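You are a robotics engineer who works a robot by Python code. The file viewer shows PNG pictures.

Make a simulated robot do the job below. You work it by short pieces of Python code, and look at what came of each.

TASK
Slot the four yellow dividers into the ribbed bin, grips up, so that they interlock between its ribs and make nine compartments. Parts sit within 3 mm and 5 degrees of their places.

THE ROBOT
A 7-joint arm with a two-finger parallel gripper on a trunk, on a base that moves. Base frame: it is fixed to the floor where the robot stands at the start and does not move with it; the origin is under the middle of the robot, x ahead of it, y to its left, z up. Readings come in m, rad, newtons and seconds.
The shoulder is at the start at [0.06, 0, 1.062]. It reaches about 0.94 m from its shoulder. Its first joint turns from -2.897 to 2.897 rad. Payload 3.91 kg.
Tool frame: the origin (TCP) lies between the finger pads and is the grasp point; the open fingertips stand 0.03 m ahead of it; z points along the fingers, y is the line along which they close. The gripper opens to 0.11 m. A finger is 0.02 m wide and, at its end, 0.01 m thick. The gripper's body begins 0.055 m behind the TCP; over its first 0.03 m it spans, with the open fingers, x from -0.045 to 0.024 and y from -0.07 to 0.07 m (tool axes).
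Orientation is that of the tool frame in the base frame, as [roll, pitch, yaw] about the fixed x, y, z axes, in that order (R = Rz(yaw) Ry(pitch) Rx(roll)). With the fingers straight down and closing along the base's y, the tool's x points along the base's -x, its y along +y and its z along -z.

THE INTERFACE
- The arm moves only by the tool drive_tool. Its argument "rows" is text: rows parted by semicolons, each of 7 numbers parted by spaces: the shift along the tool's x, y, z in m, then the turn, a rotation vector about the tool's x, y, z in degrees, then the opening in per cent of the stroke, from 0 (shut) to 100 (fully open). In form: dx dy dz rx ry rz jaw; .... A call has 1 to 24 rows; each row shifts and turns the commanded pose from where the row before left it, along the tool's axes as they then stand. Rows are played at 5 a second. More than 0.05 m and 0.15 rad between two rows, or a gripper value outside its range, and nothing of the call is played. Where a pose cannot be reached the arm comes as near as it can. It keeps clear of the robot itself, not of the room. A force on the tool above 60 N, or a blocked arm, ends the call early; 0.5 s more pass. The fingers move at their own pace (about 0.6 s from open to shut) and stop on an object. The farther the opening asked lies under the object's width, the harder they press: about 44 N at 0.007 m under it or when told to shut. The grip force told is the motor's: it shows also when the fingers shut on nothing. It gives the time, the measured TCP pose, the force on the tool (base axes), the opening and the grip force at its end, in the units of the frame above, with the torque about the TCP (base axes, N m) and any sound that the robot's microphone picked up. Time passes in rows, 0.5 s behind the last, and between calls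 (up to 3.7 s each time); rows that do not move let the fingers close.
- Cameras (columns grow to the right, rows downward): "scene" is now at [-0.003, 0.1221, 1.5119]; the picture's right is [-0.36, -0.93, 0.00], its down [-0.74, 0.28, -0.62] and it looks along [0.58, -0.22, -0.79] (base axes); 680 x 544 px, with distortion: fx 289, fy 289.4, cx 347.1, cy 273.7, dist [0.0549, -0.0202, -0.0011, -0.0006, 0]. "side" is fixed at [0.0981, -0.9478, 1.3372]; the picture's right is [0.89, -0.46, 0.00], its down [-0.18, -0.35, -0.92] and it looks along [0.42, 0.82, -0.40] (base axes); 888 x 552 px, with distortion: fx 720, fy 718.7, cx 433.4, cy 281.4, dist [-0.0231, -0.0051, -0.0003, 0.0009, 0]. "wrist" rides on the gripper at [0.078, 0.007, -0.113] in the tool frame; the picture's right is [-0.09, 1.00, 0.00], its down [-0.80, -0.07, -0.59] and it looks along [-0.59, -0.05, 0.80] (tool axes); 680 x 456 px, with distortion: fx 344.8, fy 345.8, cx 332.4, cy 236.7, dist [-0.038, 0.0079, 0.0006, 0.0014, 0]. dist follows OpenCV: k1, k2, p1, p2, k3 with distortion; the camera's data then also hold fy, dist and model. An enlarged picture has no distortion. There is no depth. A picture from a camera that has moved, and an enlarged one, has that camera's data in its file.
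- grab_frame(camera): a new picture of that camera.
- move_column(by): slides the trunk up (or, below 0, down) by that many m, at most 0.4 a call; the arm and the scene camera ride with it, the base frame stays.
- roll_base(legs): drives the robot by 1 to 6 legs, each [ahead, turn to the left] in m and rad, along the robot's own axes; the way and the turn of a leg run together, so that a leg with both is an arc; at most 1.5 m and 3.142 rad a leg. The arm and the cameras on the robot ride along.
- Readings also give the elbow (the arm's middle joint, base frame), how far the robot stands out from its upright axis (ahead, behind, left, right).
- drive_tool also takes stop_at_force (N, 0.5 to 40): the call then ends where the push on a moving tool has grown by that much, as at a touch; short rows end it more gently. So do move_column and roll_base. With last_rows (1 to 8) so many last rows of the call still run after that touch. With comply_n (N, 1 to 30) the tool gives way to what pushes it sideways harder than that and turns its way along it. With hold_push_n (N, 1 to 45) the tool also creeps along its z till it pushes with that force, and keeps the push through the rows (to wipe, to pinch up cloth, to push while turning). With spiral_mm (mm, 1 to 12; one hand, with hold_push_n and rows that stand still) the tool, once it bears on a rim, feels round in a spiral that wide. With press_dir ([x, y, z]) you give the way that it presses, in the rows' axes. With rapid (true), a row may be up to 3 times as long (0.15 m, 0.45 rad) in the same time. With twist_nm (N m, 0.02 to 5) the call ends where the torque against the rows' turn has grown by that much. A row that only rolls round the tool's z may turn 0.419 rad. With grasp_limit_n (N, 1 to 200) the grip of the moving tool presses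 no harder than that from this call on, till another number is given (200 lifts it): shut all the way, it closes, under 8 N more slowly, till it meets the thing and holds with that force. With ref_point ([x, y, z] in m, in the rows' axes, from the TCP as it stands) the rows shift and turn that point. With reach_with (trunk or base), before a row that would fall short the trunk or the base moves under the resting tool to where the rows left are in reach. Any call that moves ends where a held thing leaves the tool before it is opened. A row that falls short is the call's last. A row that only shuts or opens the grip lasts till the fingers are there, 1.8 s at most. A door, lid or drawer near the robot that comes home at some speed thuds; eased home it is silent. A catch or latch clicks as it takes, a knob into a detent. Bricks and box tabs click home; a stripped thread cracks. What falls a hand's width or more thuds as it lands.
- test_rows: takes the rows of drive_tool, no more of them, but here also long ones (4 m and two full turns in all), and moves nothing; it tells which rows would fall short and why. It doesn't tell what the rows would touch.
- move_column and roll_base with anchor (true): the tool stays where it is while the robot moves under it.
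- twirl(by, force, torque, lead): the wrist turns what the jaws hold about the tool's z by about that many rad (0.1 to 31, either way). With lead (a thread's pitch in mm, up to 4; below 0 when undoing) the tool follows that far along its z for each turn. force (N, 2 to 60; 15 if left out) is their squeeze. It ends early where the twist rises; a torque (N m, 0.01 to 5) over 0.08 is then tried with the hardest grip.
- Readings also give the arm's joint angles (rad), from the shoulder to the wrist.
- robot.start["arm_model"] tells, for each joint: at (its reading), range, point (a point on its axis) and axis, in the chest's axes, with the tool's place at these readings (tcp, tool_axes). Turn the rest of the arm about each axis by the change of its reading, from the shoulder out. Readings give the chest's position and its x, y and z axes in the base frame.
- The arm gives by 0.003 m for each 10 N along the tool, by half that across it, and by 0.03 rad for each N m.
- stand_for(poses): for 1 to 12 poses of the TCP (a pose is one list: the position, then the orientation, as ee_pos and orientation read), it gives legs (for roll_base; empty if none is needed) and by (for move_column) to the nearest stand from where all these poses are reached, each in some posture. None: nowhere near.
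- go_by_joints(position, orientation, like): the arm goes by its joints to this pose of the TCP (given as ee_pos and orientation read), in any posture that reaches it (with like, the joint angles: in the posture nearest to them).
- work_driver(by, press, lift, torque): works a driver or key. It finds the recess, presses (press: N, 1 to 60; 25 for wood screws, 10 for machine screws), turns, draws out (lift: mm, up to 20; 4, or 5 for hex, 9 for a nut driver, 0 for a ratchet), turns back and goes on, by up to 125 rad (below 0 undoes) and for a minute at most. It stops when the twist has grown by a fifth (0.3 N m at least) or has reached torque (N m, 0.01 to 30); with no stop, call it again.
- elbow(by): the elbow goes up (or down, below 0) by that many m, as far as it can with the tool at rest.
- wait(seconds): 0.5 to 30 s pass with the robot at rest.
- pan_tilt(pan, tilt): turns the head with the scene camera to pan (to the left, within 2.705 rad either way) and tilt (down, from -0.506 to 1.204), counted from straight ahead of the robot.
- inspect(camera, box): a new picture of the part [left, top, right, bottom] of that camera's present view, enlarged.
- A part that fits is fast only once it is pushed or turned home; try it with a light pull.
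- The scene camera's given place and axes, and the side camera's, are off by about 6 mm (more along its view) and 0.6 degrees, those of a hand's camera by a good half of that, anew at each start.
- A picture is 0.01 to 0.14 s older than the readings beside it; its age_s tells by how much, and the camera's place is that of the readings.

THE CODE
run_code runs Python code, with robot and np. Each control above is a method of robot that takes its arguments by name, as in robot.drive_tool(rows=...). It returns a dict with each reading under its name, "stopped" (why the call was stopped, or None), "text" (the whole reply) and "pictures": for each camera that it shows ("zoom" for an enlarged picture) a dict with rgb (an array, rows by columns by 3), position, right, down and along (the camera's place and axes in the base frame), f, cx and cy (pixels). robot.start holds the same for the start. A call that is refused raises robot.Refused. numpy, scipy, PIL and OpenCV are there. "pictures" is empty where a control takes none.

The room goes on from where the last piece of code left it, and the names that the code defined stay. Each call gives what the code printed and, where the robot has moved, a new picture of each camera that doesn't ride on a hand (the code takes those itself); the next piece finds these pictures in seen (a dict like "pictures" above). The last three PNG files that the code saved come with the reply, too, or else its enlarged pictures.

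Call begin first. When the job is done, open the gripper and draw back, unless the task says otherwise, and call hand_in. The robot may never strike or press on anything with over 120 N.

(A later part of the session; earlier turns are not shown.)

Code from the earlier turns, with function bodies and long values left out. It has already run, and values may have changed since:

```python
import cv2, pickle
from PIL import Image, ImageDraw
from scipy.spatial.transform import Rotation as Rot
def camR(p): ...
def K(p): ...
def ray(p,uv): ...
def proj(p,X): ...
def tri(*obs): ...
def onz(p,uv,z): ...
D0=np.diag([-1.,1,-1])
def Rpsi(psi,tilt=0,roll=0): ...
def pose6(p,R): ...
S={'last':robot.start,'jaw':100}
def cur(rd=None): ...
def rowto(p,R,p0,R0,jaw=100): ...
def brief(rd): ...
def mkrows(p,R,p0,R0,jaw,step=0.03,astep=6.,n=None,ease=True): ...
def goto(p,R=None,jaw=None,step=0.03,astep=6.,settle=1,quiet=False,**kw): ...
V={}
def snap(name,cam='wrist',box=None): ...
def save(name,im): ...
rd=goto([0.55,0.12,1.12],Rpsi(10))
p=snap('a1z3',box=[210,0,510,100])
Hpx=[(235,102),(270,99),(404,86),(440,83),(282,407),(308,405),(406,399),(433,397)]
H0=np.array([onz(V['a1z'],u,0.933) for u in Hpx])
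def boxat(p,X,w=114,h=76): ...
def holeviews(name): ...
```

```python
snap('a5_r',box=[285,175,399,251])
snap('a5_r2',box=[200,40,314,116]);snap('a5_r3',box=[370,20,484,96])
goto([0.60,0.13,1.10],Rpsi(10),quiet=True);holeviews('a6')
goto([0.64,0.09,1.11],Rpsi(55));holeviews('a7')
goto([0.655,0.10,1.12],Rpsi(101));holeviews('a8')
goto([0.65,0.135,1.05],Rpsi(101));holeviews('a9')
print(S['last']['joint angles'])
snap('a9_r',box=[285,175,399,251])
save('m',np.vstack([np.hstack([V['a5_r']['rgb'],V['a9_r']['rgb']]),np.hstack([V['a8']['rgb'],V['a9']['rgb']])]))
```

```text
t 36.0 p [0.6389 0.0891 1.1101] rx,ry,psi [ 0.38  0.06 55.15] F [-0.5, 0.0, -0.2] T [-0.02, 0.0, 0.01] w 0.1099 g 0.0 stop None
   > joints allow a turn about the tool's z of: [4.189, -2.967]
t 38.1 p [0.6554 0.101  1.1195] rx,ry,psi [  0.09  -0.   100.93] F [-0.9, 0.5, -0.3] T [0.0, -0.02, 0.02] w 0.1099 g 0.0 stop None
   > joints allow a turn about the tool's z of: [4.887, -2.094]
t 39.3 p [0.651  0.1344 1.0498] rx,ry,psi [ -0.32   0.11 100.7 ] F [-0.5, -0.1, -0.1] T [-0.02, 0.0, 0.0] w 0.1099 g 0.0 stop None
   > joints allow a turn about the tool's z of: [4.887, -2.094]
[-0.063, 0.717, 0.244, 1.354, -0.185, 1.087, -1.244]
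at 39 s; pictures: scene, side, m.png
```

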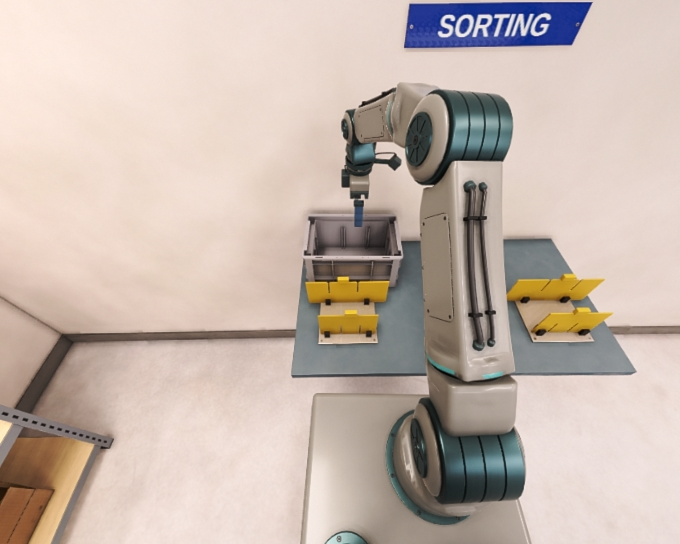

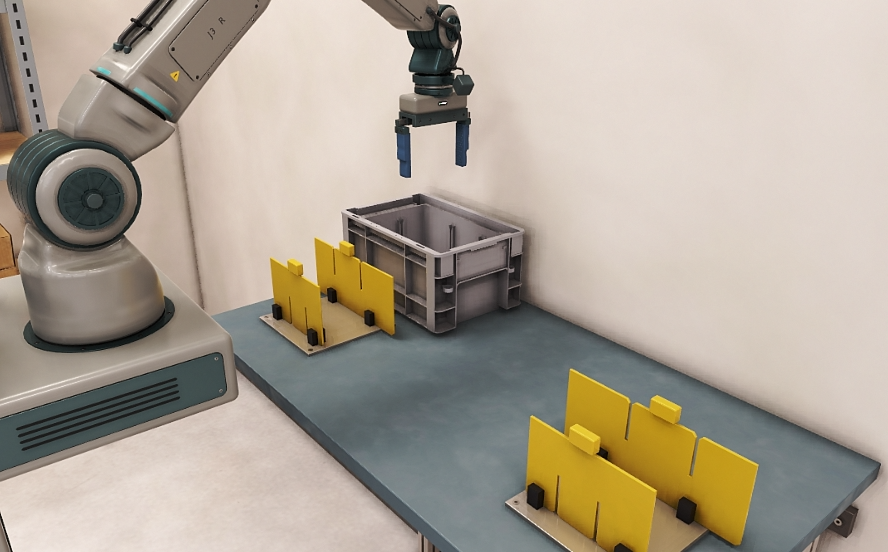

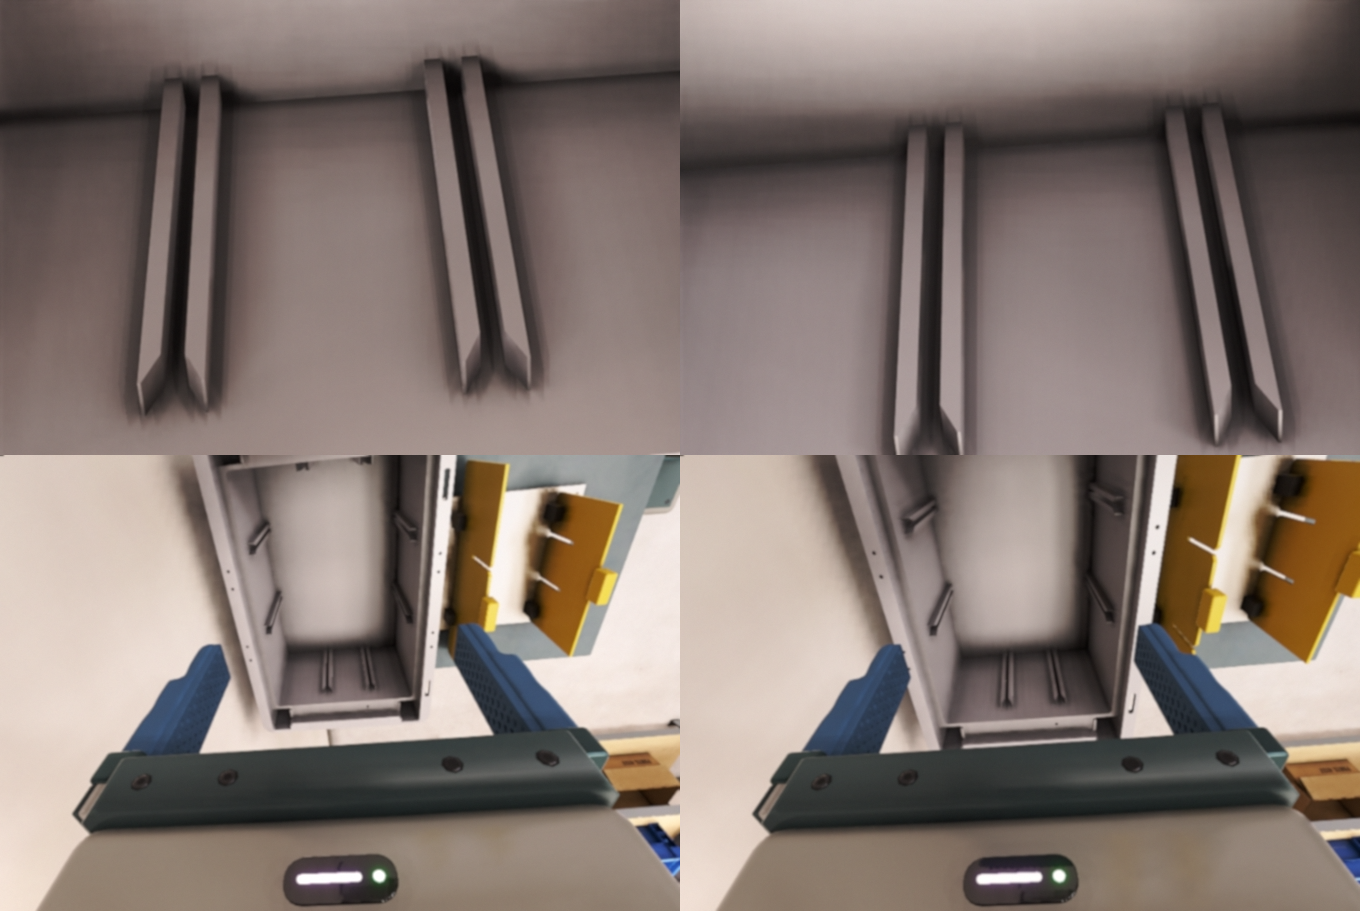

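```python
from scipy import ndimage as ndi
def blobs(im):
    g=cv2.GaussianBlur(cv2.cvtColor(im,cv2.COLOR_RGB2GRAY).astype(np.float32),(0,0),1.2)
    cl=cv2.morphologyEx(g,cv2.MORPH_CLOSE,cv2.getStructuringElement(cv2.MORPH_ELLIPSE,(35,35)))
    d=(cl-g)/(cl+1)
    lab,n=ndi.label(d>0.2);out=[]
    for i,s in enumerate(ndi.find_objects(lab)):
        m=lab[s]==i+1;h,w=m.shape
        if 15<m.sum()<900 and max(h,w)<38 and max(h,w)/min(h,w)<2.6 and m.sum()>0.55*h*w:
            yy,xx=np.nonzero(m);ww=d[s][m]-0.15
            c=(np.sum((xx+s[1].start)*ww)/ww.sum(),np.sum((yy+s[0].start)*ww)/ww.sum())
            if cl[int(c[1]),int(c[0])]>110: out.append(c)
    return np.array(out)
def findpair(p,X):
    b=blobs(p['rgb']);u=proj(p,X);best=None
    for i in range(len(b)):
        for j in range(len(b)):
            if i==j:continue
            e=np.linalg.norm((b[j]-b[i])-(u[1]-u[0]));o=np.linalg.norm((b[j]+b[i])/2-u.mean(0))
            if e<0.15*np.linalg.norm(u[1]-u[0]) and o<90 and(best is None or e+0.1*o<best[0]):best=(e+0.1*o,b[i],b[j])
    return None if best is None else best[1:]
OBS=[];th=[]
for n in sorted(V):
    if '_h' in n:
        k=int(n[-1]);f=findpair(V[n],H0[2*k:2*k+2]);im=V[n]['rgb'].copy()
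        if f is not None:
            for j in(0,1):
                OBS.append((n,2*k+j,f[j]));cv2.circle(im,tuple(int(x) for x in f[j]),22,(0,255,0),2)
        for u in proj(V[n],H0[2*k:2*k+2]):cv2.drawMarker(im,tuple(int(x) for x in u),(255,0,0),0,16,2)
        cv2.putText(im,n,(10,40),0,1.3,(255,0,0),2)
        th.append(cv2.resize(im,(255,171),interpolation=cv2.INTER_AREA))
while len(th)%6:th.append(th[0]*0)
save('m',np.vstack([np.hstack(th[i:i+6]) for i in range(0,len(th),6)]));print(len(OBS))
```

```text
68
at 39 s; pictures: m.png
```

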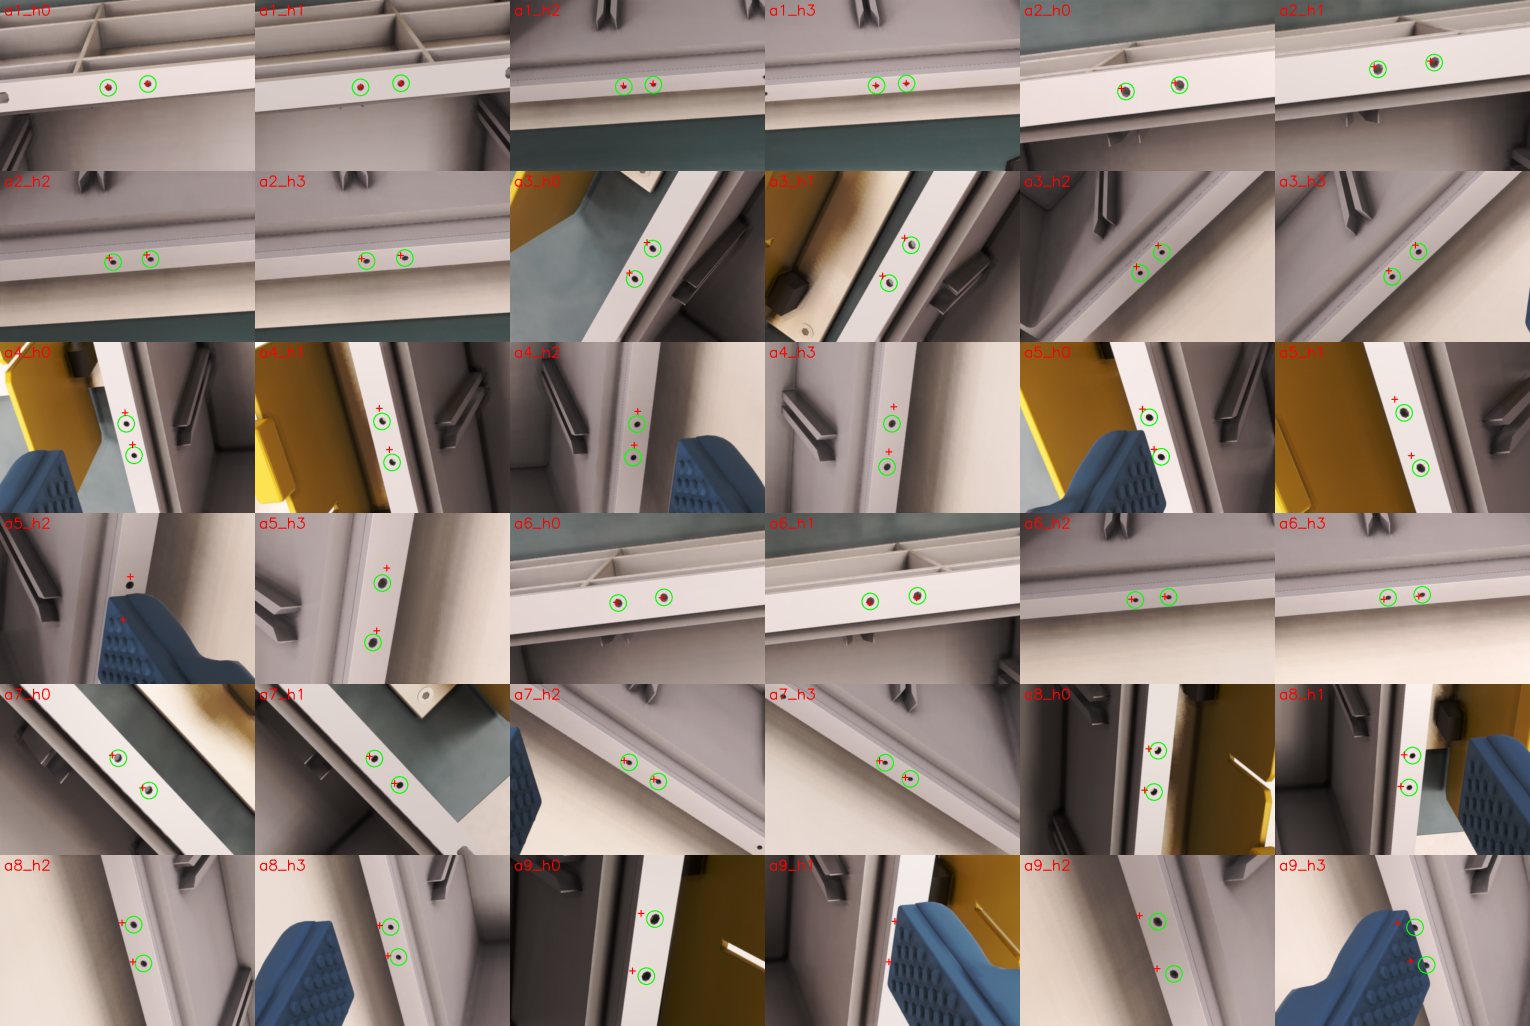

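```python
from scipy.optimize import least_squares
def corr(p,c,e=None):
    # c: camera-frame translation(3), rotation(3); e: per-view world error
    q=dict(p);Rc=camR(p).T
    U,_,Vt=np.linalg.svd(Rc);Rc=U@Vt
    pos=np.array(p['position'])+Rc@c[:3];Rn=Rc@Rot.from_rotvec(c[3:6]).as_matrix()
    if e is not None:
        Re=Rot.from_rotvec(e[3:]).as_matrix();pos=p['tcp']+Re@(pos-p['tcp'])+e[:3];Rn=Re@Rn
    q['position']=pos;q['right'],q['down'],q['along']=Rn.T
    return q
def pj(p,X):
    Xc=(np.atleast_2d(X)-p['position'])@camR(p).T
    return np.c_[p['f']*Xc[:,0]/Xc[:,2]+p['cx'],p['f']*Xc[:,1]/Xc[:,2]+p['cy']]
OB=[o for o in OBS if o[0]!='a9_h3']
views=sorted({o[0].split('_')[0] for o in OB})
def fit(sp,sr):
    def res(x):
        c=x[:6];H=x[6:30].reshape(8,3);E=x[30:].reshape(-1,6);r=[]
        for n,k,u in OB:
            r+=list((pj(corr(V[n],c,E[views.index(n.split('_')[0])]),H[k])[0]-u)/1.2)
        return np.r_[r,c[:3]/0.003,c[3:]/0.006,(E[:,:3]/sp).ravel(),(E[:,3:]/sr).ravel()]
    s=least_squares(res,np.r_[np.zeros(6),H0.ravel(),np.zeros(6*len(views))],x_scale=1e-3)
    print('rms px',1.2*np.sqrt(np.mean(s.fun[:2*len(OB)]**2)));return s.x
for sp,sr in[(1e-6,1e-6),(3e-4,1e-3)]:
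    x=fit(sp,sr);print('c mm/mrad',x[:6]*1e3);print(x[6:30].reshape(8,3));
print((x[30:].reshape(-1,6)*1e3).round(2))
CC=x[:6];H1=x[6:30].reshape(8,3);EV=dict(zip(views,x[30:].reshape(-1,6)))
```

```text
rms px 3.792235369375195
c mm/mrad [-4.1431 -9.5109  7.7092  7.6775  6.0131 -6.3556]
[[0.5665 0.0862 0.9139]
 [0.5635 0.1018 0.9138]
 [0.552  0.1603 0.9132]
 [0.549  0.176  0.9132]
 [0.7486 0.1215 0.9147]
 [0.7455 0.1371 0.9147]
 [0.7344 0.1958 0.9139]
 [0.7313 0.2114 0.9139]]
rms px 0.6277957743747596
c mm/mrad [-2.6355 -3.2955 -0.7808  4.1067  1.8431 -8.0135]
[[0.5671 0.0866 0.9272]
 [0.5641 0.1021 0.927 ]
 [0.5528 0.1602 0.9266]
 [0.5498 0.1757 0.9265]
 [0.7478 0.1218 0.9278]
 [0.7448 0.1373 0.9277]
 [0.7336 0.1954 0.9274]
 [0.7306 0.2109 0.9274]]
[[-0.27  0.2   0.45  0.76 -0.88  0.56]
 [ 0.36 -0.29 -1.05 -0.66  1.02 -0.72]
 [-0.45 -0.34 -0.56 -0.52  1.62  0.95]
 [ 0.31  0.67 -0.57  1.15 -0.42  2.23]
 [-0.07 -0.31  0.81 -0.31 -0.06 -1.46]
 [ 0.52  0.08  0.38  0.64 -1.4  -3.92]
 [-0.27 -0.07 -0.01 -0.06  0.16  1.82]
 [-0.31  0.23  0.69  0.67  0.44  0.89]
 [ 0.19 -0.19 -0.14 -0.23 -0.25 -0.13]]
at 39 s; pictures: none, as the robot has not moved
```

```python
H0=H1.copy()
goto([0.645,0.12,1.08],Rpsi(101,22));holeviews('b1')
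goto([0.645,0.06,1.08],Rpsi(101,-12));holeviews('b2')
goto([0.60,0.13,1.08],Rpsi(10),quiet=True);holeviews('b3')
goto([0.60,0.08,1.08],Rpsi(10,0,22));holeviews('b4')
goto([0.60,0.17,1.08],Rpsi(10,0,-18));holeviews('b5')
goto([0.64,0.16,1.08],Rpsi(-79,22));holeviews('b6')
snap('fL',box=[160,170,274,246]);snap('fR',box=[420,150,534,226])
print(S['last']['joint angles'])
save('m',np.vstack([np.hstack([V['fL']['rgb'],V['fR']['rgb']]),np.hstack([V['b1']['rgb'][:455],V['b6']['rgb'][:455]])]))
```

```text
t 40.5 p [0.6446 0.1202 1.0809] rx,ry,psi [ -0.26  22.   101.05] F [-1.3, 1.0, -0.6] T [0.0, 0.01, -0.01] w 0.1099 g 0.1 stop None
   > joints allow a turn about the tool's z of: [4.887, -2.094]
t 42.3 p [0.6446 0.0607 1.0796] rx,ry,psi [  0.26 -11.8  100.82] F [-0.5, -0.7, -0.3] T [0.02, 0.0, -0.01] w 0.1099 g 0.0 stop None
   > joints allow a turn about the tool's z of: [5.061, -2.094]
t 47.5 p [0.5982 0.082  1.0802] rx,ry,psi [-21.98  -0.23  10.12] F [0.6, 0.2, 0.0] T [0.0, 0.01, 0.02] w 0.1099 g 0.0 stop None
   > joints allow a turn about the tool's z of: [3.665, -3.665]
t 49.6 p [0.6012 0.1686 1.0797] rx,ry,psi [17.97  0.23  9.77] F [-0.1, 0.4, -0.2] T [-0.01, -0.01, 0.01] w 0.1099 g 0.1 stop None
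   > joints allow a turn about the tool's z of: [3.316, -4.014]
t 53.0 p [0.6388 0.1595 1.0798] rx,ry,psi [  0.32  21.94 -79.16] F [0.3, 0.0, -0.8] T [0.01, 0.01, 0.02] w 0.1099 g 0.1 stop None
   > joints allow a turn about the tool's z of: [1.745, -5.411]
[-0.276, 0.665, -0.227, 1.401, 0.583, 1.122, 1.391]
at 53 s; pictures: scene, side, m.png
```

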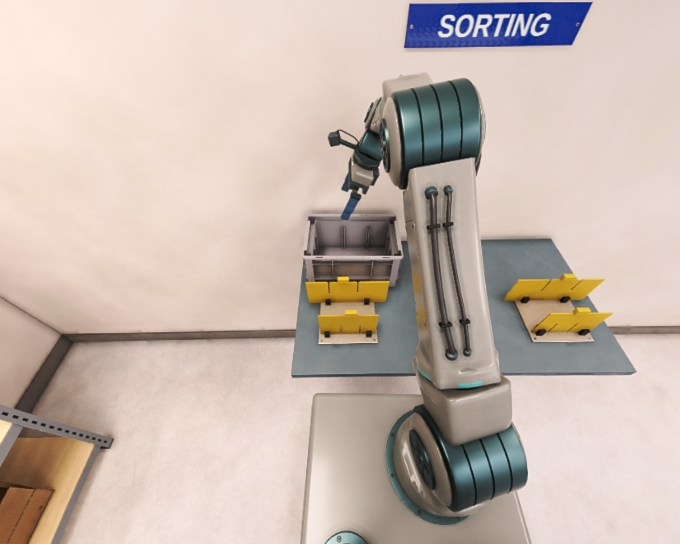

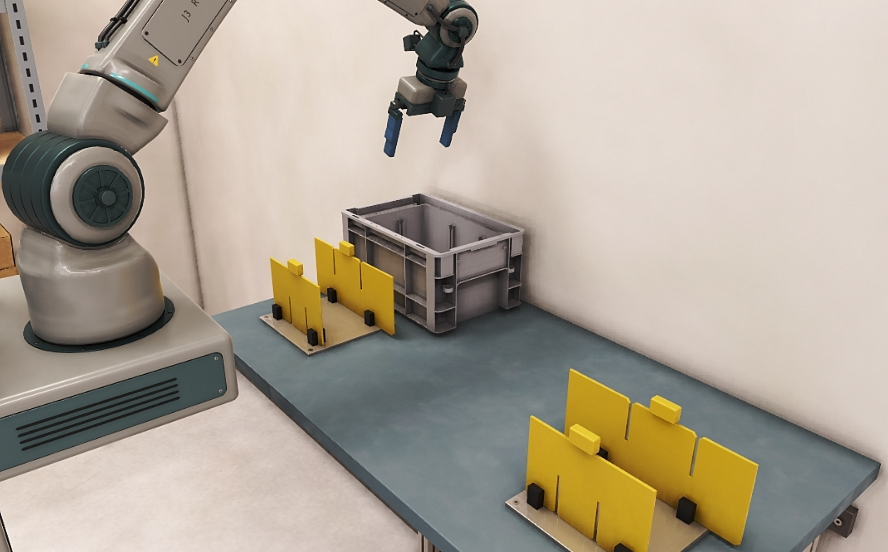

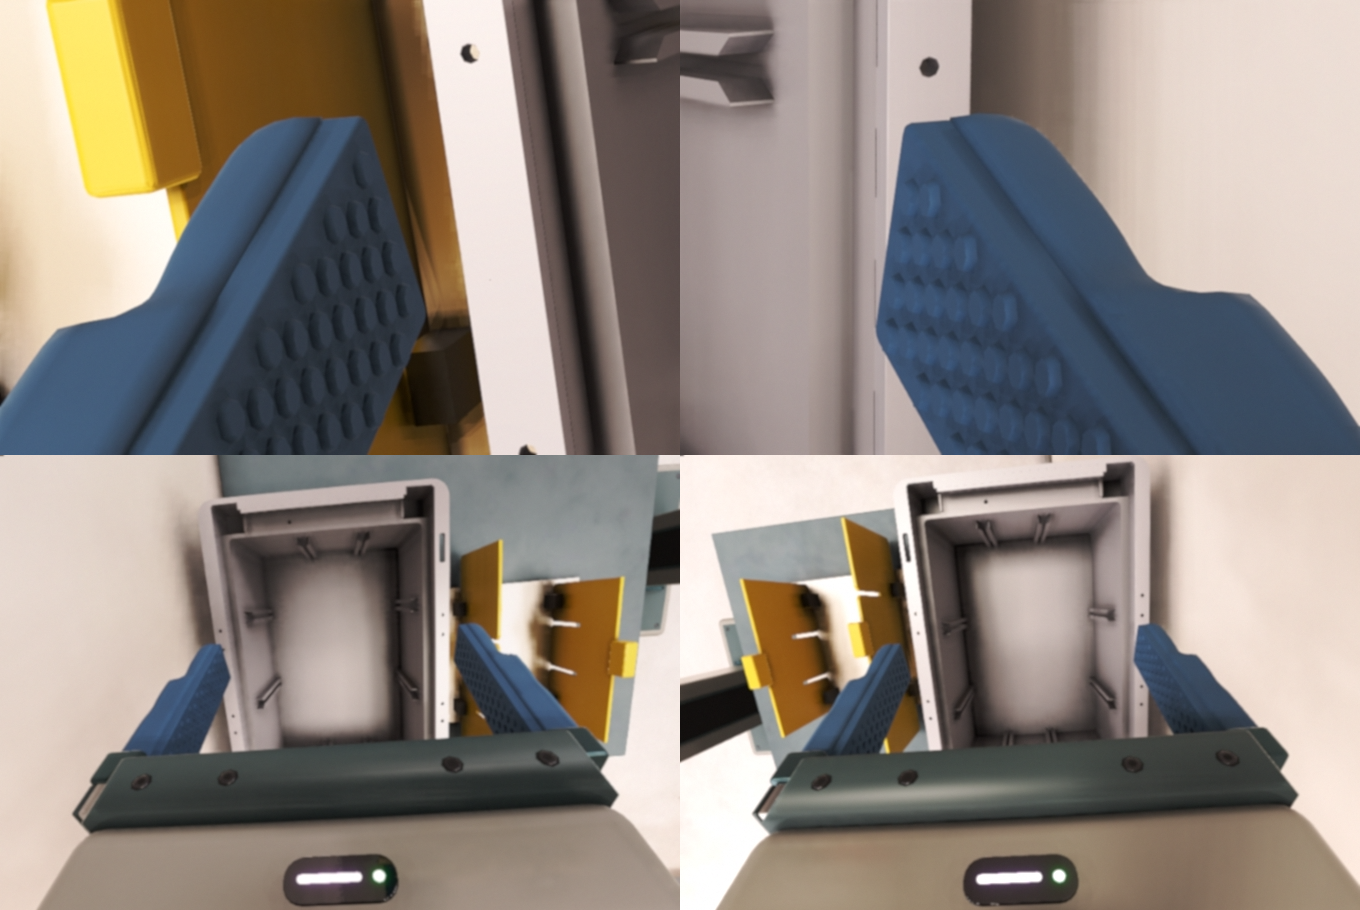

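```python
for n in sorted(V):
    if '_h' in n and n[0]=='b':
        k=int(n[-1]);f=findpair(corr(V[n],CC),H0[2*k:2*k+2])
        if f is not None:
            d=np.array(f)-pj(corr(V[n],CC),H0[2*k:2*k+2]);print(n,d.round(1).ravel())
            for j in(0,1):OB.append((n,2*k+j,f[j]))
views=sorted({o[0].split('_')[0] for o in OB})
x=fit(4e-4,1.5e-3);print('c mm/mrad',x[:6]*1e3);print(x[6:30].reshape(8,3));print((x[30:].reshape(-1,6)*1e3).round(2))
CC=x[:6];H1=x[6:30].reshape(8,3);EV=dict(zip(views,x[30:].reshape(-1,6)))
def toolray(p,uv,c=None):
    o,v=ray(corr(p,CC if c is None else c),uv);return p['R'].T@(o-p['tcp']),p['R'].T@v
def toolz(p,uv,z,c=None,ax=2):
    o,v=toolray(p,uv,c);return o+v*(z-o[ax])/v[ax]
for c in(CC,CC*0):
  for n,uv in[('fL',(361,116)),('fL',(426,322)),('fR',(225,125)),('fR',(196,333))]:print(n,toolz(V[n],uv,0.03,c)*1e3)
print(toolray(V['fL'],(0,0))[0])
```

```text
b1_h0 [ 9.6 -7.4  9.8 -6.4]
b1_h1 [ 9.7 -4.   9.7 -3.7]
b1_h2 [ 4.4 -4.6  6.8 -5. ]
b1_h3 [ 4.6 -2.9  4.7 -2.5]
b2_h0 [-2.5  0.9 -2.3  1.5]
b2_h1 [-1.4  3.5 -1.3  3.8]
b2_h2 [-1.4  0.7 -1.5  1. ]
b2_h3 [ 3.2  2.2 -0.9  2.5]
b3_h0 [0.5 4.9 0.5 4.9]
b3_h1 [-0.8  5.8 -1.2  6.3]
b3_h2 [-1.2  2.2 -1.4  2.1]
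b3_h3 [-2.2  2.  -2.3  1.8]
b4_h0 [-11.4  -6.1 -12.1  -6.5]
b4_h1 [-16.   -7.3 -17.5  -7.4]
b4_h2 [-5.5 -9.1 -6.  -9.6]
b5_h0 [25.3  3.  24.7  3. ]
b5_h1 [21.5  3.8 20.9  4.2]
b5_h2 [14.9 -0.3 14.5 -0.4]
b5_h3 [13.2 -0.4 12.8 -0.5]
b6_h0 [3.  8.6 1.7 9.7]
b6_h1 [-1.4  9.5 -2.3  9.4]
b6_h2 [0.6 3.3 0.1 3.9]
b6_h3 [-1.6  5.4 -2.   6.1]
rms px 0.499822863753784
c mm/mrad [-3.6544 -1.7312 -3.2189  5.9757  3.5425 -4.0588]
[[0.5667 0.0865 0.9286]
 [0.5637 0.102  0.9286]
 [0.5525 0.1604 0.9285]
 [0.5495 0.1759 0.9285]
 [0.7483 0.1213 0.9288]
 [0.7453 0.1369 0.9288]
 [0.734  0.1952 0.9288]
 [0.7311 0.2108 0.9288]]
[[-0.35  0.25  0.51  1.01 -1.1   0.32]
 [ 0.57 -0.09 -1.37 -0.76  1.63 -1.17]
 [-0.16 -0.49 -0.66 -1.05  1.58  2.21]
 [ 0.32  0.36 -0.58  0.57 -0.03  4.07]
 [ 0.05 -0.67  0.74 -0.78 -0.17 -0.69]
 [ 0.63  0.16  0.29  0.78 -1.63 -5.03]
 [-0.22 -0.11  0.11  0.06  0.21  2.13]
 [-0.32  0.16  0.96  1.2   0.85  1.26]
 [ 0.02 -0.16 -0.45 -0.15  0.11 -0.18]
 [ 0.48  0.17 -0.59  0.08 -0.94  0.01]
 [-0.46 -0.1   0.22 -0.1  -0.   -0.11]
 [-0.4   0.11  0.08  0.36  0.62  0.79]
 [ 0.05  0.36  0.57  1.16 -0.89 -1.07]
 [-0.15 -1.11  0.28 -2.   -0.12  0.06]
 [-0.04  1.16 -0.1   1.99 -0.44 -1.87]]
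fL [  7.6887 -55.8009  30.    ]
fL [-12.5034 -55.7153  30.    ]
fR [ 8.2442 55.777  30.    ]
fR [-10.7064  55.8759  30.    ]
fL [  4.0856 -52.5379  30.    ]
fL [-16.0341 -52.6101  30.    ]
fR [ 4.0989 58.1768 30.    ]
fR [-14.7689  58.2136  30.    ]
[ 0.0811  0.0045 -0.1151]
at 53 s; pictures: none, as the robot has not moved
```

```python
BC=H1.mean(0);du=(H1[4:].mean(0)-H1[:4].mean(0));dv=(H1[[2,3,6,7]].mean(0)-H1[[0,1,4,5]].mean(0))
BY=(np.degrees(np.arctan2(du[1],du[0]))*2+np.degrees(np.arctan2(dv[1],dv[0]))-90)/3
print(BC,BY)
RB=Rot.from_euler('z',BY,degrees=True).as_matrix();B0=np.array([BC[0],BC[1],0])
def tob(X): return (np.array(X)-B0)@RB
def frb(b): return B0+np.array(b)@RB.T
print(tob(H1)*1e3)
def C(n): return corr(V[n],CC,EV.get(n.split('_')[0]))
snap('b6_r1',box=[280,45,394,121]);snap('b6_r2',box=[365,125,479,201]);snap('b6_r3',box=[230,135,344,211])
save('m',np.vstack([np.hstack([V['b6_r1']['rgb'],V['b6_r2']['rgb']]),np.hstack([V['b6_r3']['rgb'],V['a5_r3']['rgb']])]))
```

```text
[0.6489 0.1486 0.9287] 10.873641243625608
[[-92.448  -45.5249 928.6202]
 [-92.4574 -29.6767 928.597 ]
 [-92.4506  29.7183 928.5286]
 [-92.4434  45.5556 928.5359]
 [ 92.512  -45.591  928.8068]
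 [ 92.4524 -29.7427 928.8159]
 [ 92.3773  29.7166 928.846 ]
 [ 92.4578  45.5447 928.7611]]
at 53 s; pictures: m.png
```

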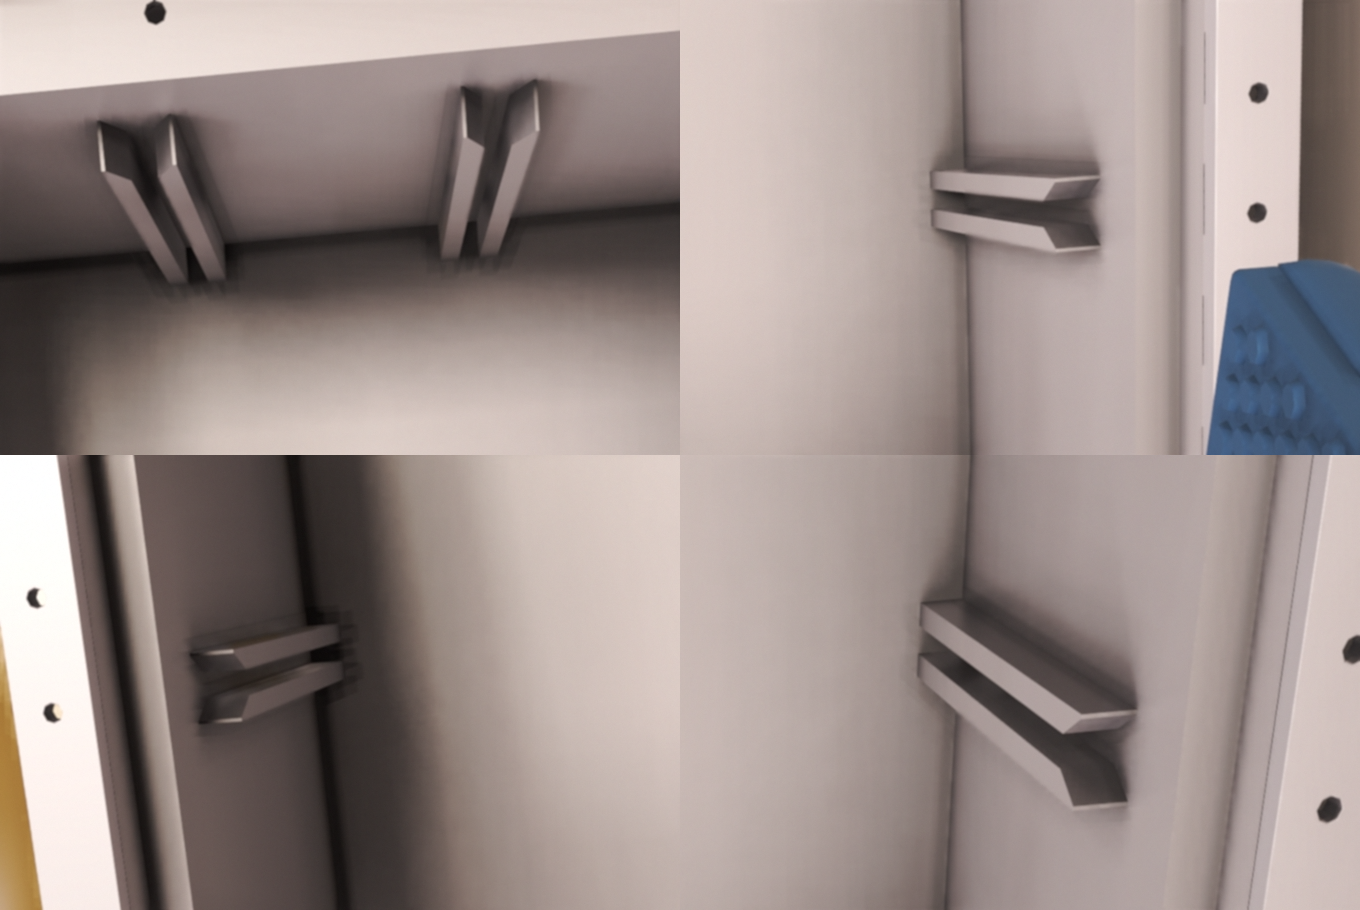

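```python
def T(*o):
    X,e=tri(*[(C(n),u) for n,u in o]);return (tob(X)*1e3).round(1),e
print(T(('b6_r1',(103,170)),('a9_r',(600,411))),T(('b6_r1',(101,124)),('a9_r',(600,439))))
print(T(('b6_r1',(173,165)),('a9_r',(536,415))),T(('b6_r1',(172,117)),('a9_r',(538,443))))
print(T(('b6_r1',(466,137)),('a9_r',(278,432))),T(('b6_r1',(537,129)),('a9_r',(216,437))))
print('floor',T(('b6_r1',(178,283)),('a9_r',(534,103))),T(('b6_r1',(489,255)),('a9_r',(238,124))))
print('back',T(('b6_r2',(383,178)),('a5_r3',(402,260)),('a1z2',(567,355))),T(('b6_r2',(419,176)),('a5_r3',(455,256)),('a1z2',(567,380))))
print(T(('b6_r2',(375,250)),('a5_r3',(393,351)),('a1z2',(515,360))),T(('b6_r2',(420,246)),('a5_r3',(446,347)),('a1z2',(516,385))))
print('floor',T(('b6_r2',(251,181)),('a1z2',(508,104))))
def onb(n,uv,ax,val):
    o,v=ray(C(n),uv);o=tob(o);v=v@RB;return ((o+v*(val-o[ax])/v[ax])*1e3).round(1)
for uv in[(140,385),(206,380),(465,365),(528,360),(162,354),(186,353),(480,332),(503,333)]:print(onb('a5_r',uv,1,-0.1135))
for uv in[(112,390),(164,386),(515,360),(567,355)]:print(onb('a1z2',uv,0,0.072))
for uv in[(233,196),(241,266),(193,200),(200,268)]:print(onb('b6_r3',uv,2,0.876))
```

```text
(array([-38.7, 113.3, 894.8]), [0.0001, 0.0001]) (array([-38.6, 119.6, 894.2]), [0.0003, 0.0003])
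(array([-28.2, 113. , 895.1]), [0.0, 0.0]) (array([-28.2, 119.7, 894.2]), [0.0003, 0.0003])
(array([ 14.8, 113.2, 894.9]), [0.0, 0.0]) (array([ 25.2, 113.3, 895. ]), [0.0, 0.0])
floor (array([-37.6, 113.9, 788.1]), [0.0002, 0.0002]) (array([ 24.2, 113.9, 787.6]), [0.0001, 0.0001])
back (array([ 74.7,  34.9, 891.7]), [0.0006, 0.0006, 0.0001]) (array([ 80.5,  34.9, 892.6]), [0.0001, 0.0001, 0.0])
(array([ 73.7,  24.3, 893. ]), [0.0001, 0.0001, 0.0002]) (array([ 80.5,  24.3, 892.8]), [0.0001, 0.0001, 0.0001])
floor (array([ 74. ,  33.2, 787.2]), [0.0001, 0.0001])
[ -38.7 -113.5  894.6]
[ -27.7 -113.5  894.5]
[  14.7 -113.5  895.2]
[  25.  -113.5  895. ]
[ -35.4 -113.5  886.3]
[ -31.3 -113.5  886.5]
[  17.9 -113.5  886.2]
[  21.7 -113.5  887. ]
[ 72.  -59.8 895.2]
[ 72.  -48.9 895.2]
[ 72.   23.9 895.4]
[ 72.   34.6 895.1]
[-76.9  34.4 876. ]
[-77.   22.9 876. ]
[-83.6  34.3 876. ]
[-83.9  23.2 876. ]
at 53 s; pictures: none, as the robot has not moved
```

```python
goto([0.47,0.13,1.03],Rpsi(-79),step=0.025);snap('c1')
goto([0.39,0.11,1.03],Rpsi(10));snap('c2')
snap('c2z',box=[190,60,490,260])
print(S['last']['joint angles'])
save('m',np.vstack([np.hstack([V['c1']['rgb'],V['c2']['rgb']])]))
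save('m2',V['c2z']['rgb'])
```

```text
t 55.2 p [0.4714 0.1292 1.0322] rx,ry,psi [ -0.03   0.29 -78.93] F [0.3, -0.2, 0.1] T [-0.01, 0.02, -0.03] w 0.1099 g 0.0 stop None
   > joints allow a turn about the tool's z of: [2.094, -5.934]
t 58.6 p [0.3894 0.1103 1.029 ] rx,ry,psi [-0.15 -0.06 10.46] F [-0.2, 0.4, 0.3] T [0.0, 0.01, -0.03] w 0.1099 g 0.1 stop None
   > joints allow a turn about the tool's z of: [3.665, -4.538]
[-0.524, 0.208, -0.105, 2.267, 0.031, 0.668, 0.394]
at 59 s; pictures: scene, side, m.png, m2.png
```

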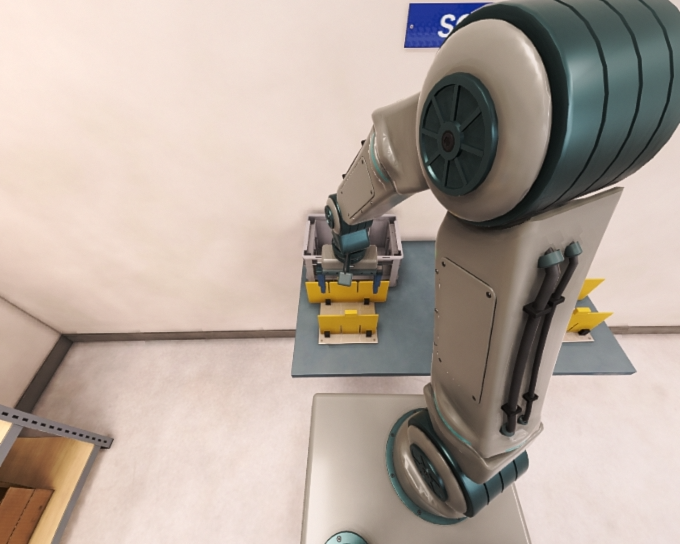

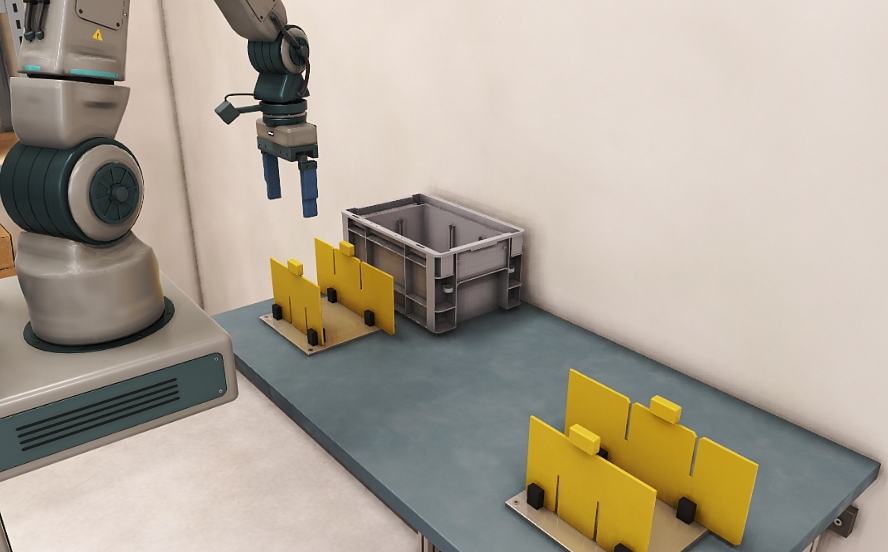

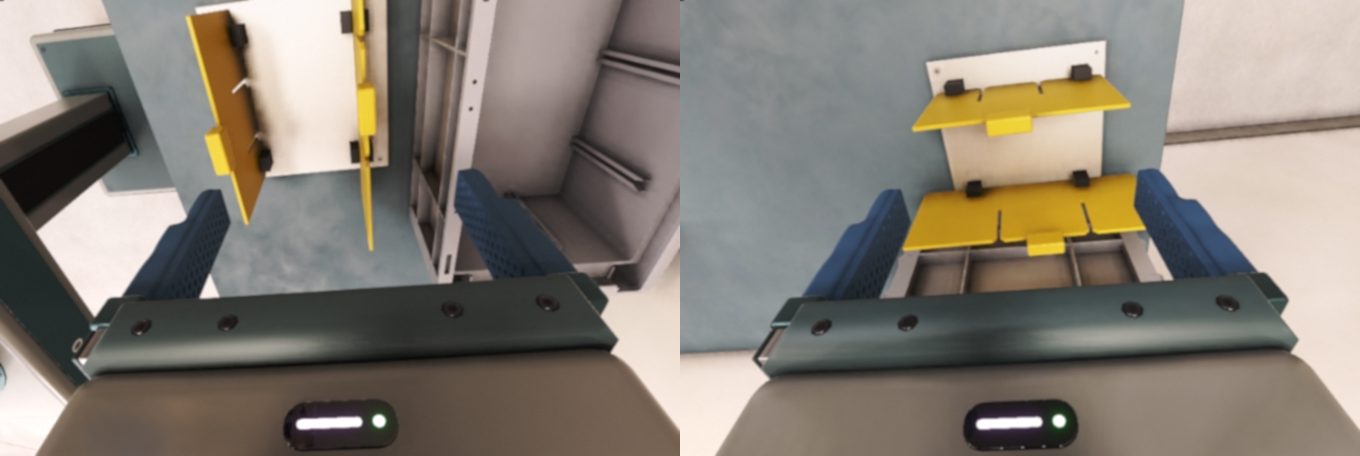

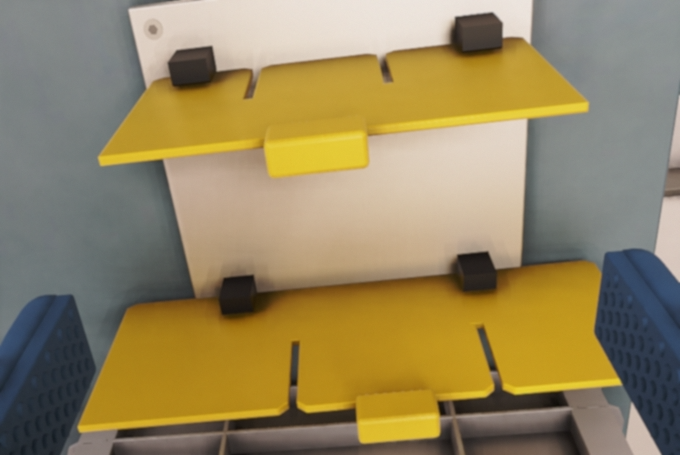

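```python
snap('c2_sL',box=[222,80,336,156]);snap('c2_sR',box=[345,60,459,136])
goto([0.47,0.135,1.02],Rpsi(10));snap('c3')
L1pts=np.array([[0.472,0.25,0.893],[0.492,0.145,0.91],[0.518,0.015,0.893]])
for k,X in enumerate(L1pts): snap('c3_%d'%k,box=boxat(C('c3'),X,171,114)[0])
goto([0.49,0.19,1.04],Rpsi(-79));snap('c4')
for k,X in enumerate(L1pts): snap('c4_%d'%k,box=boxat(C('c4'),X,171,114)[0])
def mont(names,cols=2,fn='m'):
    ims=[]
    for n in names:
        im=V[n]['rgb'] if isinstance(n,str) else n
        o=np.zeros((460,680,3),np.uint8);h,w=min(460,im.shape[0]),min(680,im.shape[1]);o[:h,:w]=im[:h,:w];ims.append(o)
    while len(ims)%cols:ims.append(ims[0]*0)
    save(fn,np.vstack([np.hstack(ims[i:i+cols]) for i in range(0,len(ims),cols)]))
mont(['c3_0','c3_1','c3_2','c3']);mont(['c4_0','c4_1','c4_2','c4'],fn='m2')
```

```text
t 59.8 p [0.4719 0.1347 1.0196] rx,ry,psi [-0.26  0.29  9.66] F [0.2, 0.0, -0.6] T [0.01, -0.03, 0.03] w 0.1099 g 0.1 stop None
   > joints allow a turn about the tool's z of: [3.665, -4.363]
t 63.1 p [0.4894 0.1882 1.0406] rx,ry,psi [ -0.21   0.34 -78.87] F [-0.1, 0.1, -0.3] T [0.0, 0.02, 0.01] w 0.1099 g 0.1 stop None
   > joints allow a turn about the tool's z of: [1.92, -5.934]
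at 63 s; pictures: scene, side, m.png, m2.png
```

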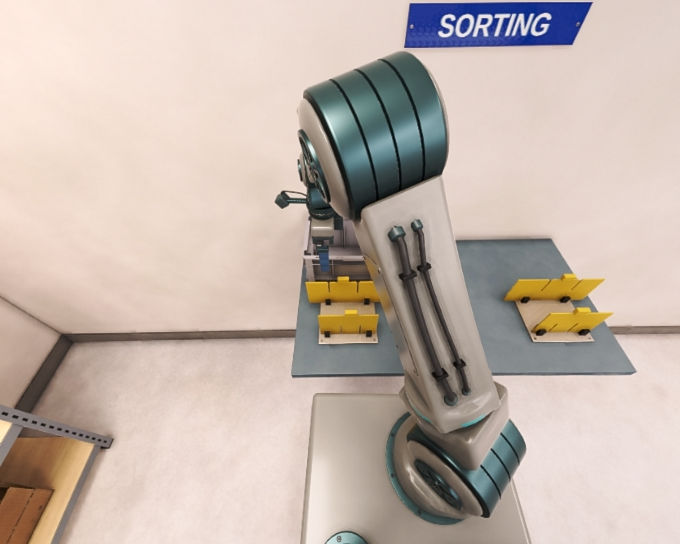

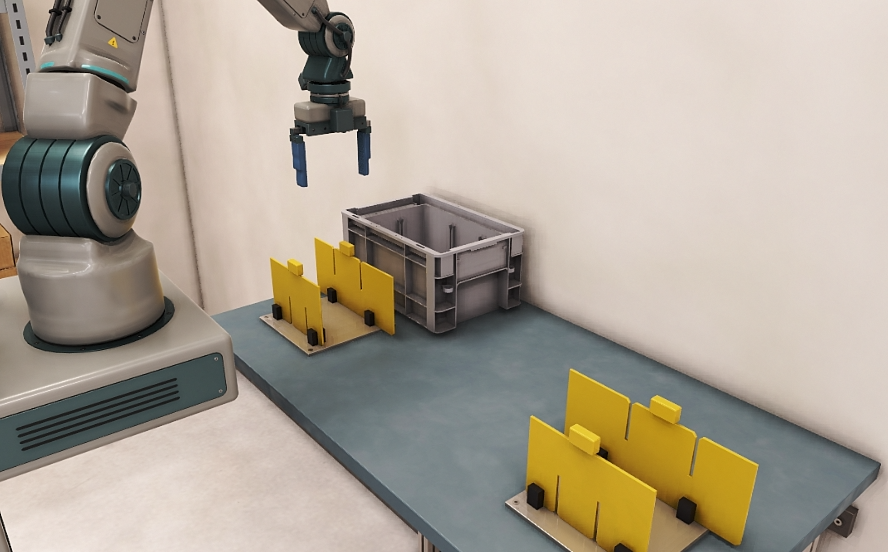

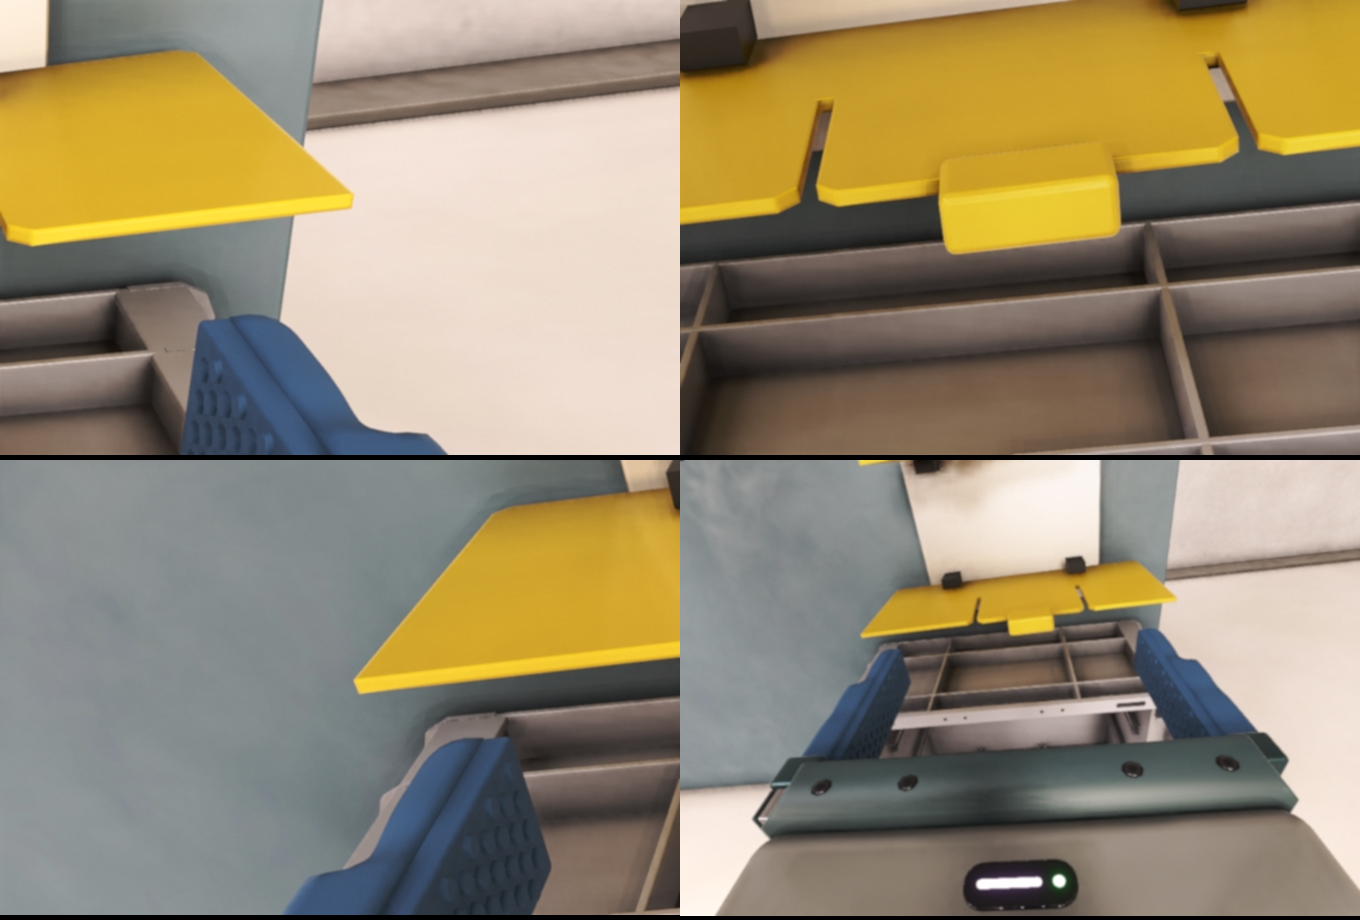

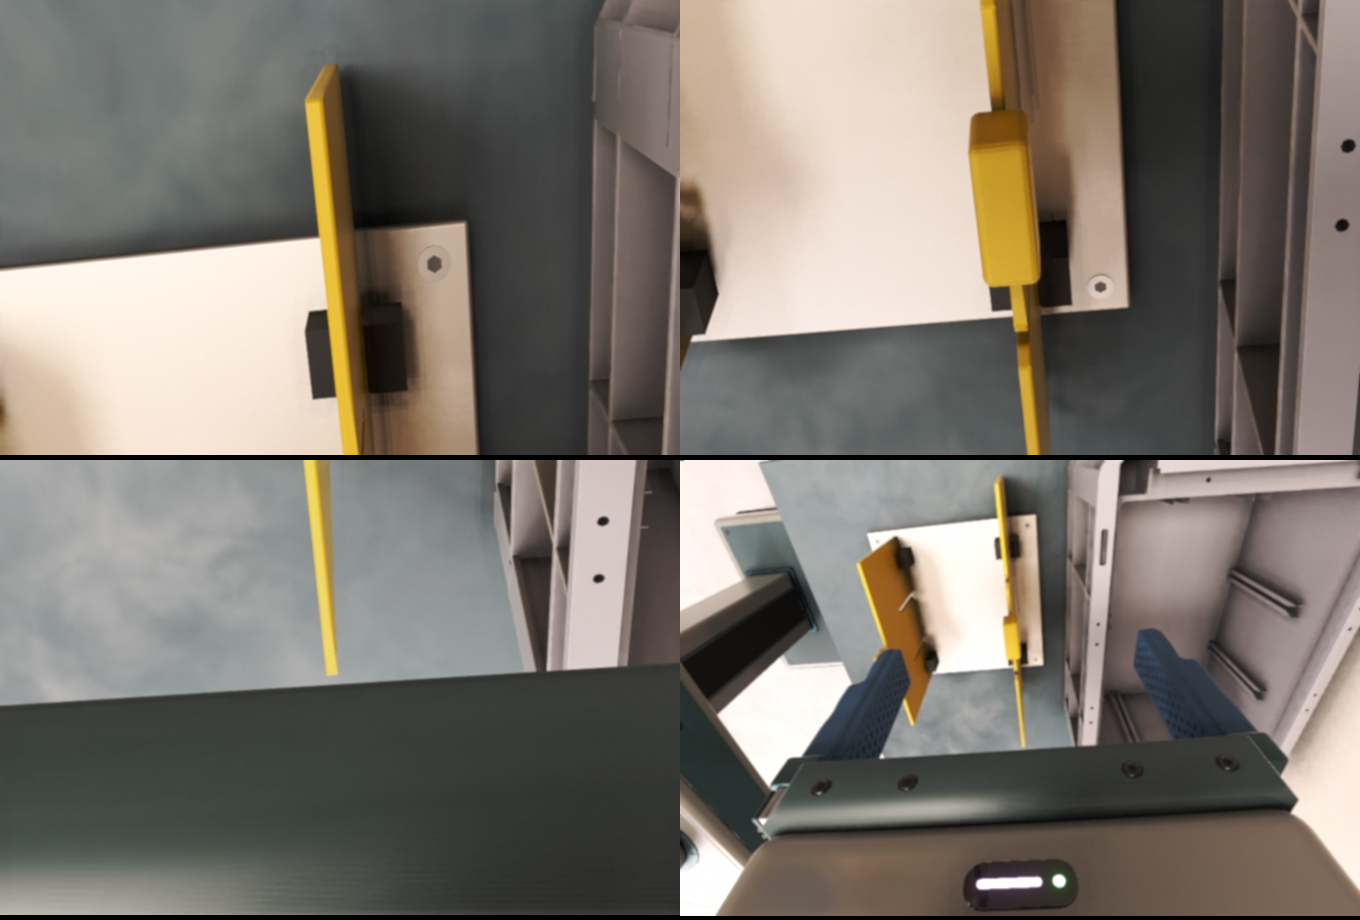

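```python
print('end +v',T(('c3_0',(353,200)),('c4_0',(314,100))))
print('end -v',T(('c3_2',(356,227)),('c4_2',(332,215)),))
print('end -v front',T(('c3_2',(354,221)),('c4_2',(326,215)),('c2z',(79,427))))
print('bot +v',T(('c3_0',(200,52)),('c4_0',(326,66))))
print('grip top',T(('c3_1',(351,215)),('c4_1',(325,219))))
for uv in[(145,100),(532,54),(263,222),(439,205)]:print(onb('c3_1',uv,0,-0.1565))
for n,uv in[('c3_0',(200,52)),('c3_0',(188,50)),('c3_2',(493,53)),('c3_2',(503,48))]:print(onb(n,uv,0,-0.1565))
```

```text
end +v (array([-159.2,  136. ,  891.6]), [0.0003, 0.0003])
end -v (array([-154.8, -103.6,  892.2]), [0.0006, 0.0006])
end -v front (array([-156.4, -103.1,  892.8]), [0.0007, 0.0008, 0.0001])
bot +v (array([-160.7,  136. ,  793.2]), [0.0004, 0.0004])
grip top (array([-157.3,   28.5,  909.9]), [0.0, 0.0])
[-156.5  -14.7  836.8]
[-156.5   72.2  832. ]
[-156.5   12.6  907.5]
[-156.5   44.4  907.3]
[-156.5  141.3  777.5]
[-156.5  139.1  774.7]
[-156.5 -103.   794.7]
[-156.5 -101.3  791.3]
at 63 s; pictures: none, as the robot has not moved
```

```python
S['cmd']=cur()
def go(p=None,R=None,jaw=None,step=0.03,astep=6.,settle=1,quiet=False,**kw):
    p0,R0=S['cmd']
    if R is None:R=R0
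    if p is None:p=p0
    p=np.array(p,float)
    if jaw is None: jaw=S['jaw']
    S['jaw']=jaw
    rows=mkrows(p,R,p0,R0,jaw,step,astep)+['0 0 0 0 0 0 %.1f'%jaw]*settle
    for i in range(0,len(rows),24):
        rd=robot.drive_tool(rows=';'.join(rows[i:i+24]),**kw);S['last']=rd
        if rd['stopped']:break
    pm,Rm=cur()
    S['cmd']=(pm,Rm) if rd['stopped'] else (p,R)
    if not quiet or rd['stopped']:
        rep(rd);print('   meas-target mm',((pm-p)@RB*1e3).round(1),'deg',(Rot.from_matrix(Rm@R.T).as_rotvec(degrees=True)@RB).round(2))
    return rd
def rep(rd):
    p,R=cur(rd);rv=Rot.from_matrix(R@D0.T).as_euler('xyz',degrees=True)
    print('t',rd['time_s'],'uvz',(tob(p)*1e3).round(1),'rx,ry,psi',rv.round(2),'Fuvz',(np.array(rd['contact_force'])@RB).round(1),'T',(np.array(rd['ft_torque'])@RB).round(2),'w',rd['gripper_width'],'g',rd['grasp_force'],'stop',rd['stopped'])
    known=('time_s','ee_pos','orientation','contact_force','ft_torque','gripper_width','grasp_force','joint angles','elbow','trunk travel','robot x','stands out','chest','head pan','joints allow')
    for l in rd['text'].split('\n'):
        if l.strip() and not l.startswith(known): print('   >',l)
def B(u,v,z): return frb(np.array([u,v,z])/1e3)
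psiL1=BY+1.05-90
go(B(-157.3,28.5,1000),Rpsi(psiL1),jaw=32)
go(B(-157.3,28.5,950),step=0.015)
snap('d1');snap('d1z',box=[255,70,426,184])
mont(['d1','d1z'])
```

```text
t 64.0 uvz [-157.6   29.   997.7] rx,ry,psi [  0.15   0.23 -78.13] Fuvz [-0.2 -0.4 -0.8] T [ 0.   -0.03  0.01] w 0.035 g 0.0 stop None
   meas-target mm [-0.3  0.5 -2.3] deg [ 0.23 -0.14 -0.05]
t 65.2 uvz [-157.    29.8  949.7] rx,ry,psi [  0.15   0.11 -78.13] Fuvz [-0.1  0.  -0.1] T [-0.02  0.05 -0.01] w 0.035 g 0.1 stop None
   meas-target mm [ 0.3  1.3 -0.3] deg [ 0.12 -0.15 -0.05]
at 65 s; pictures: scene, side, m.png
```

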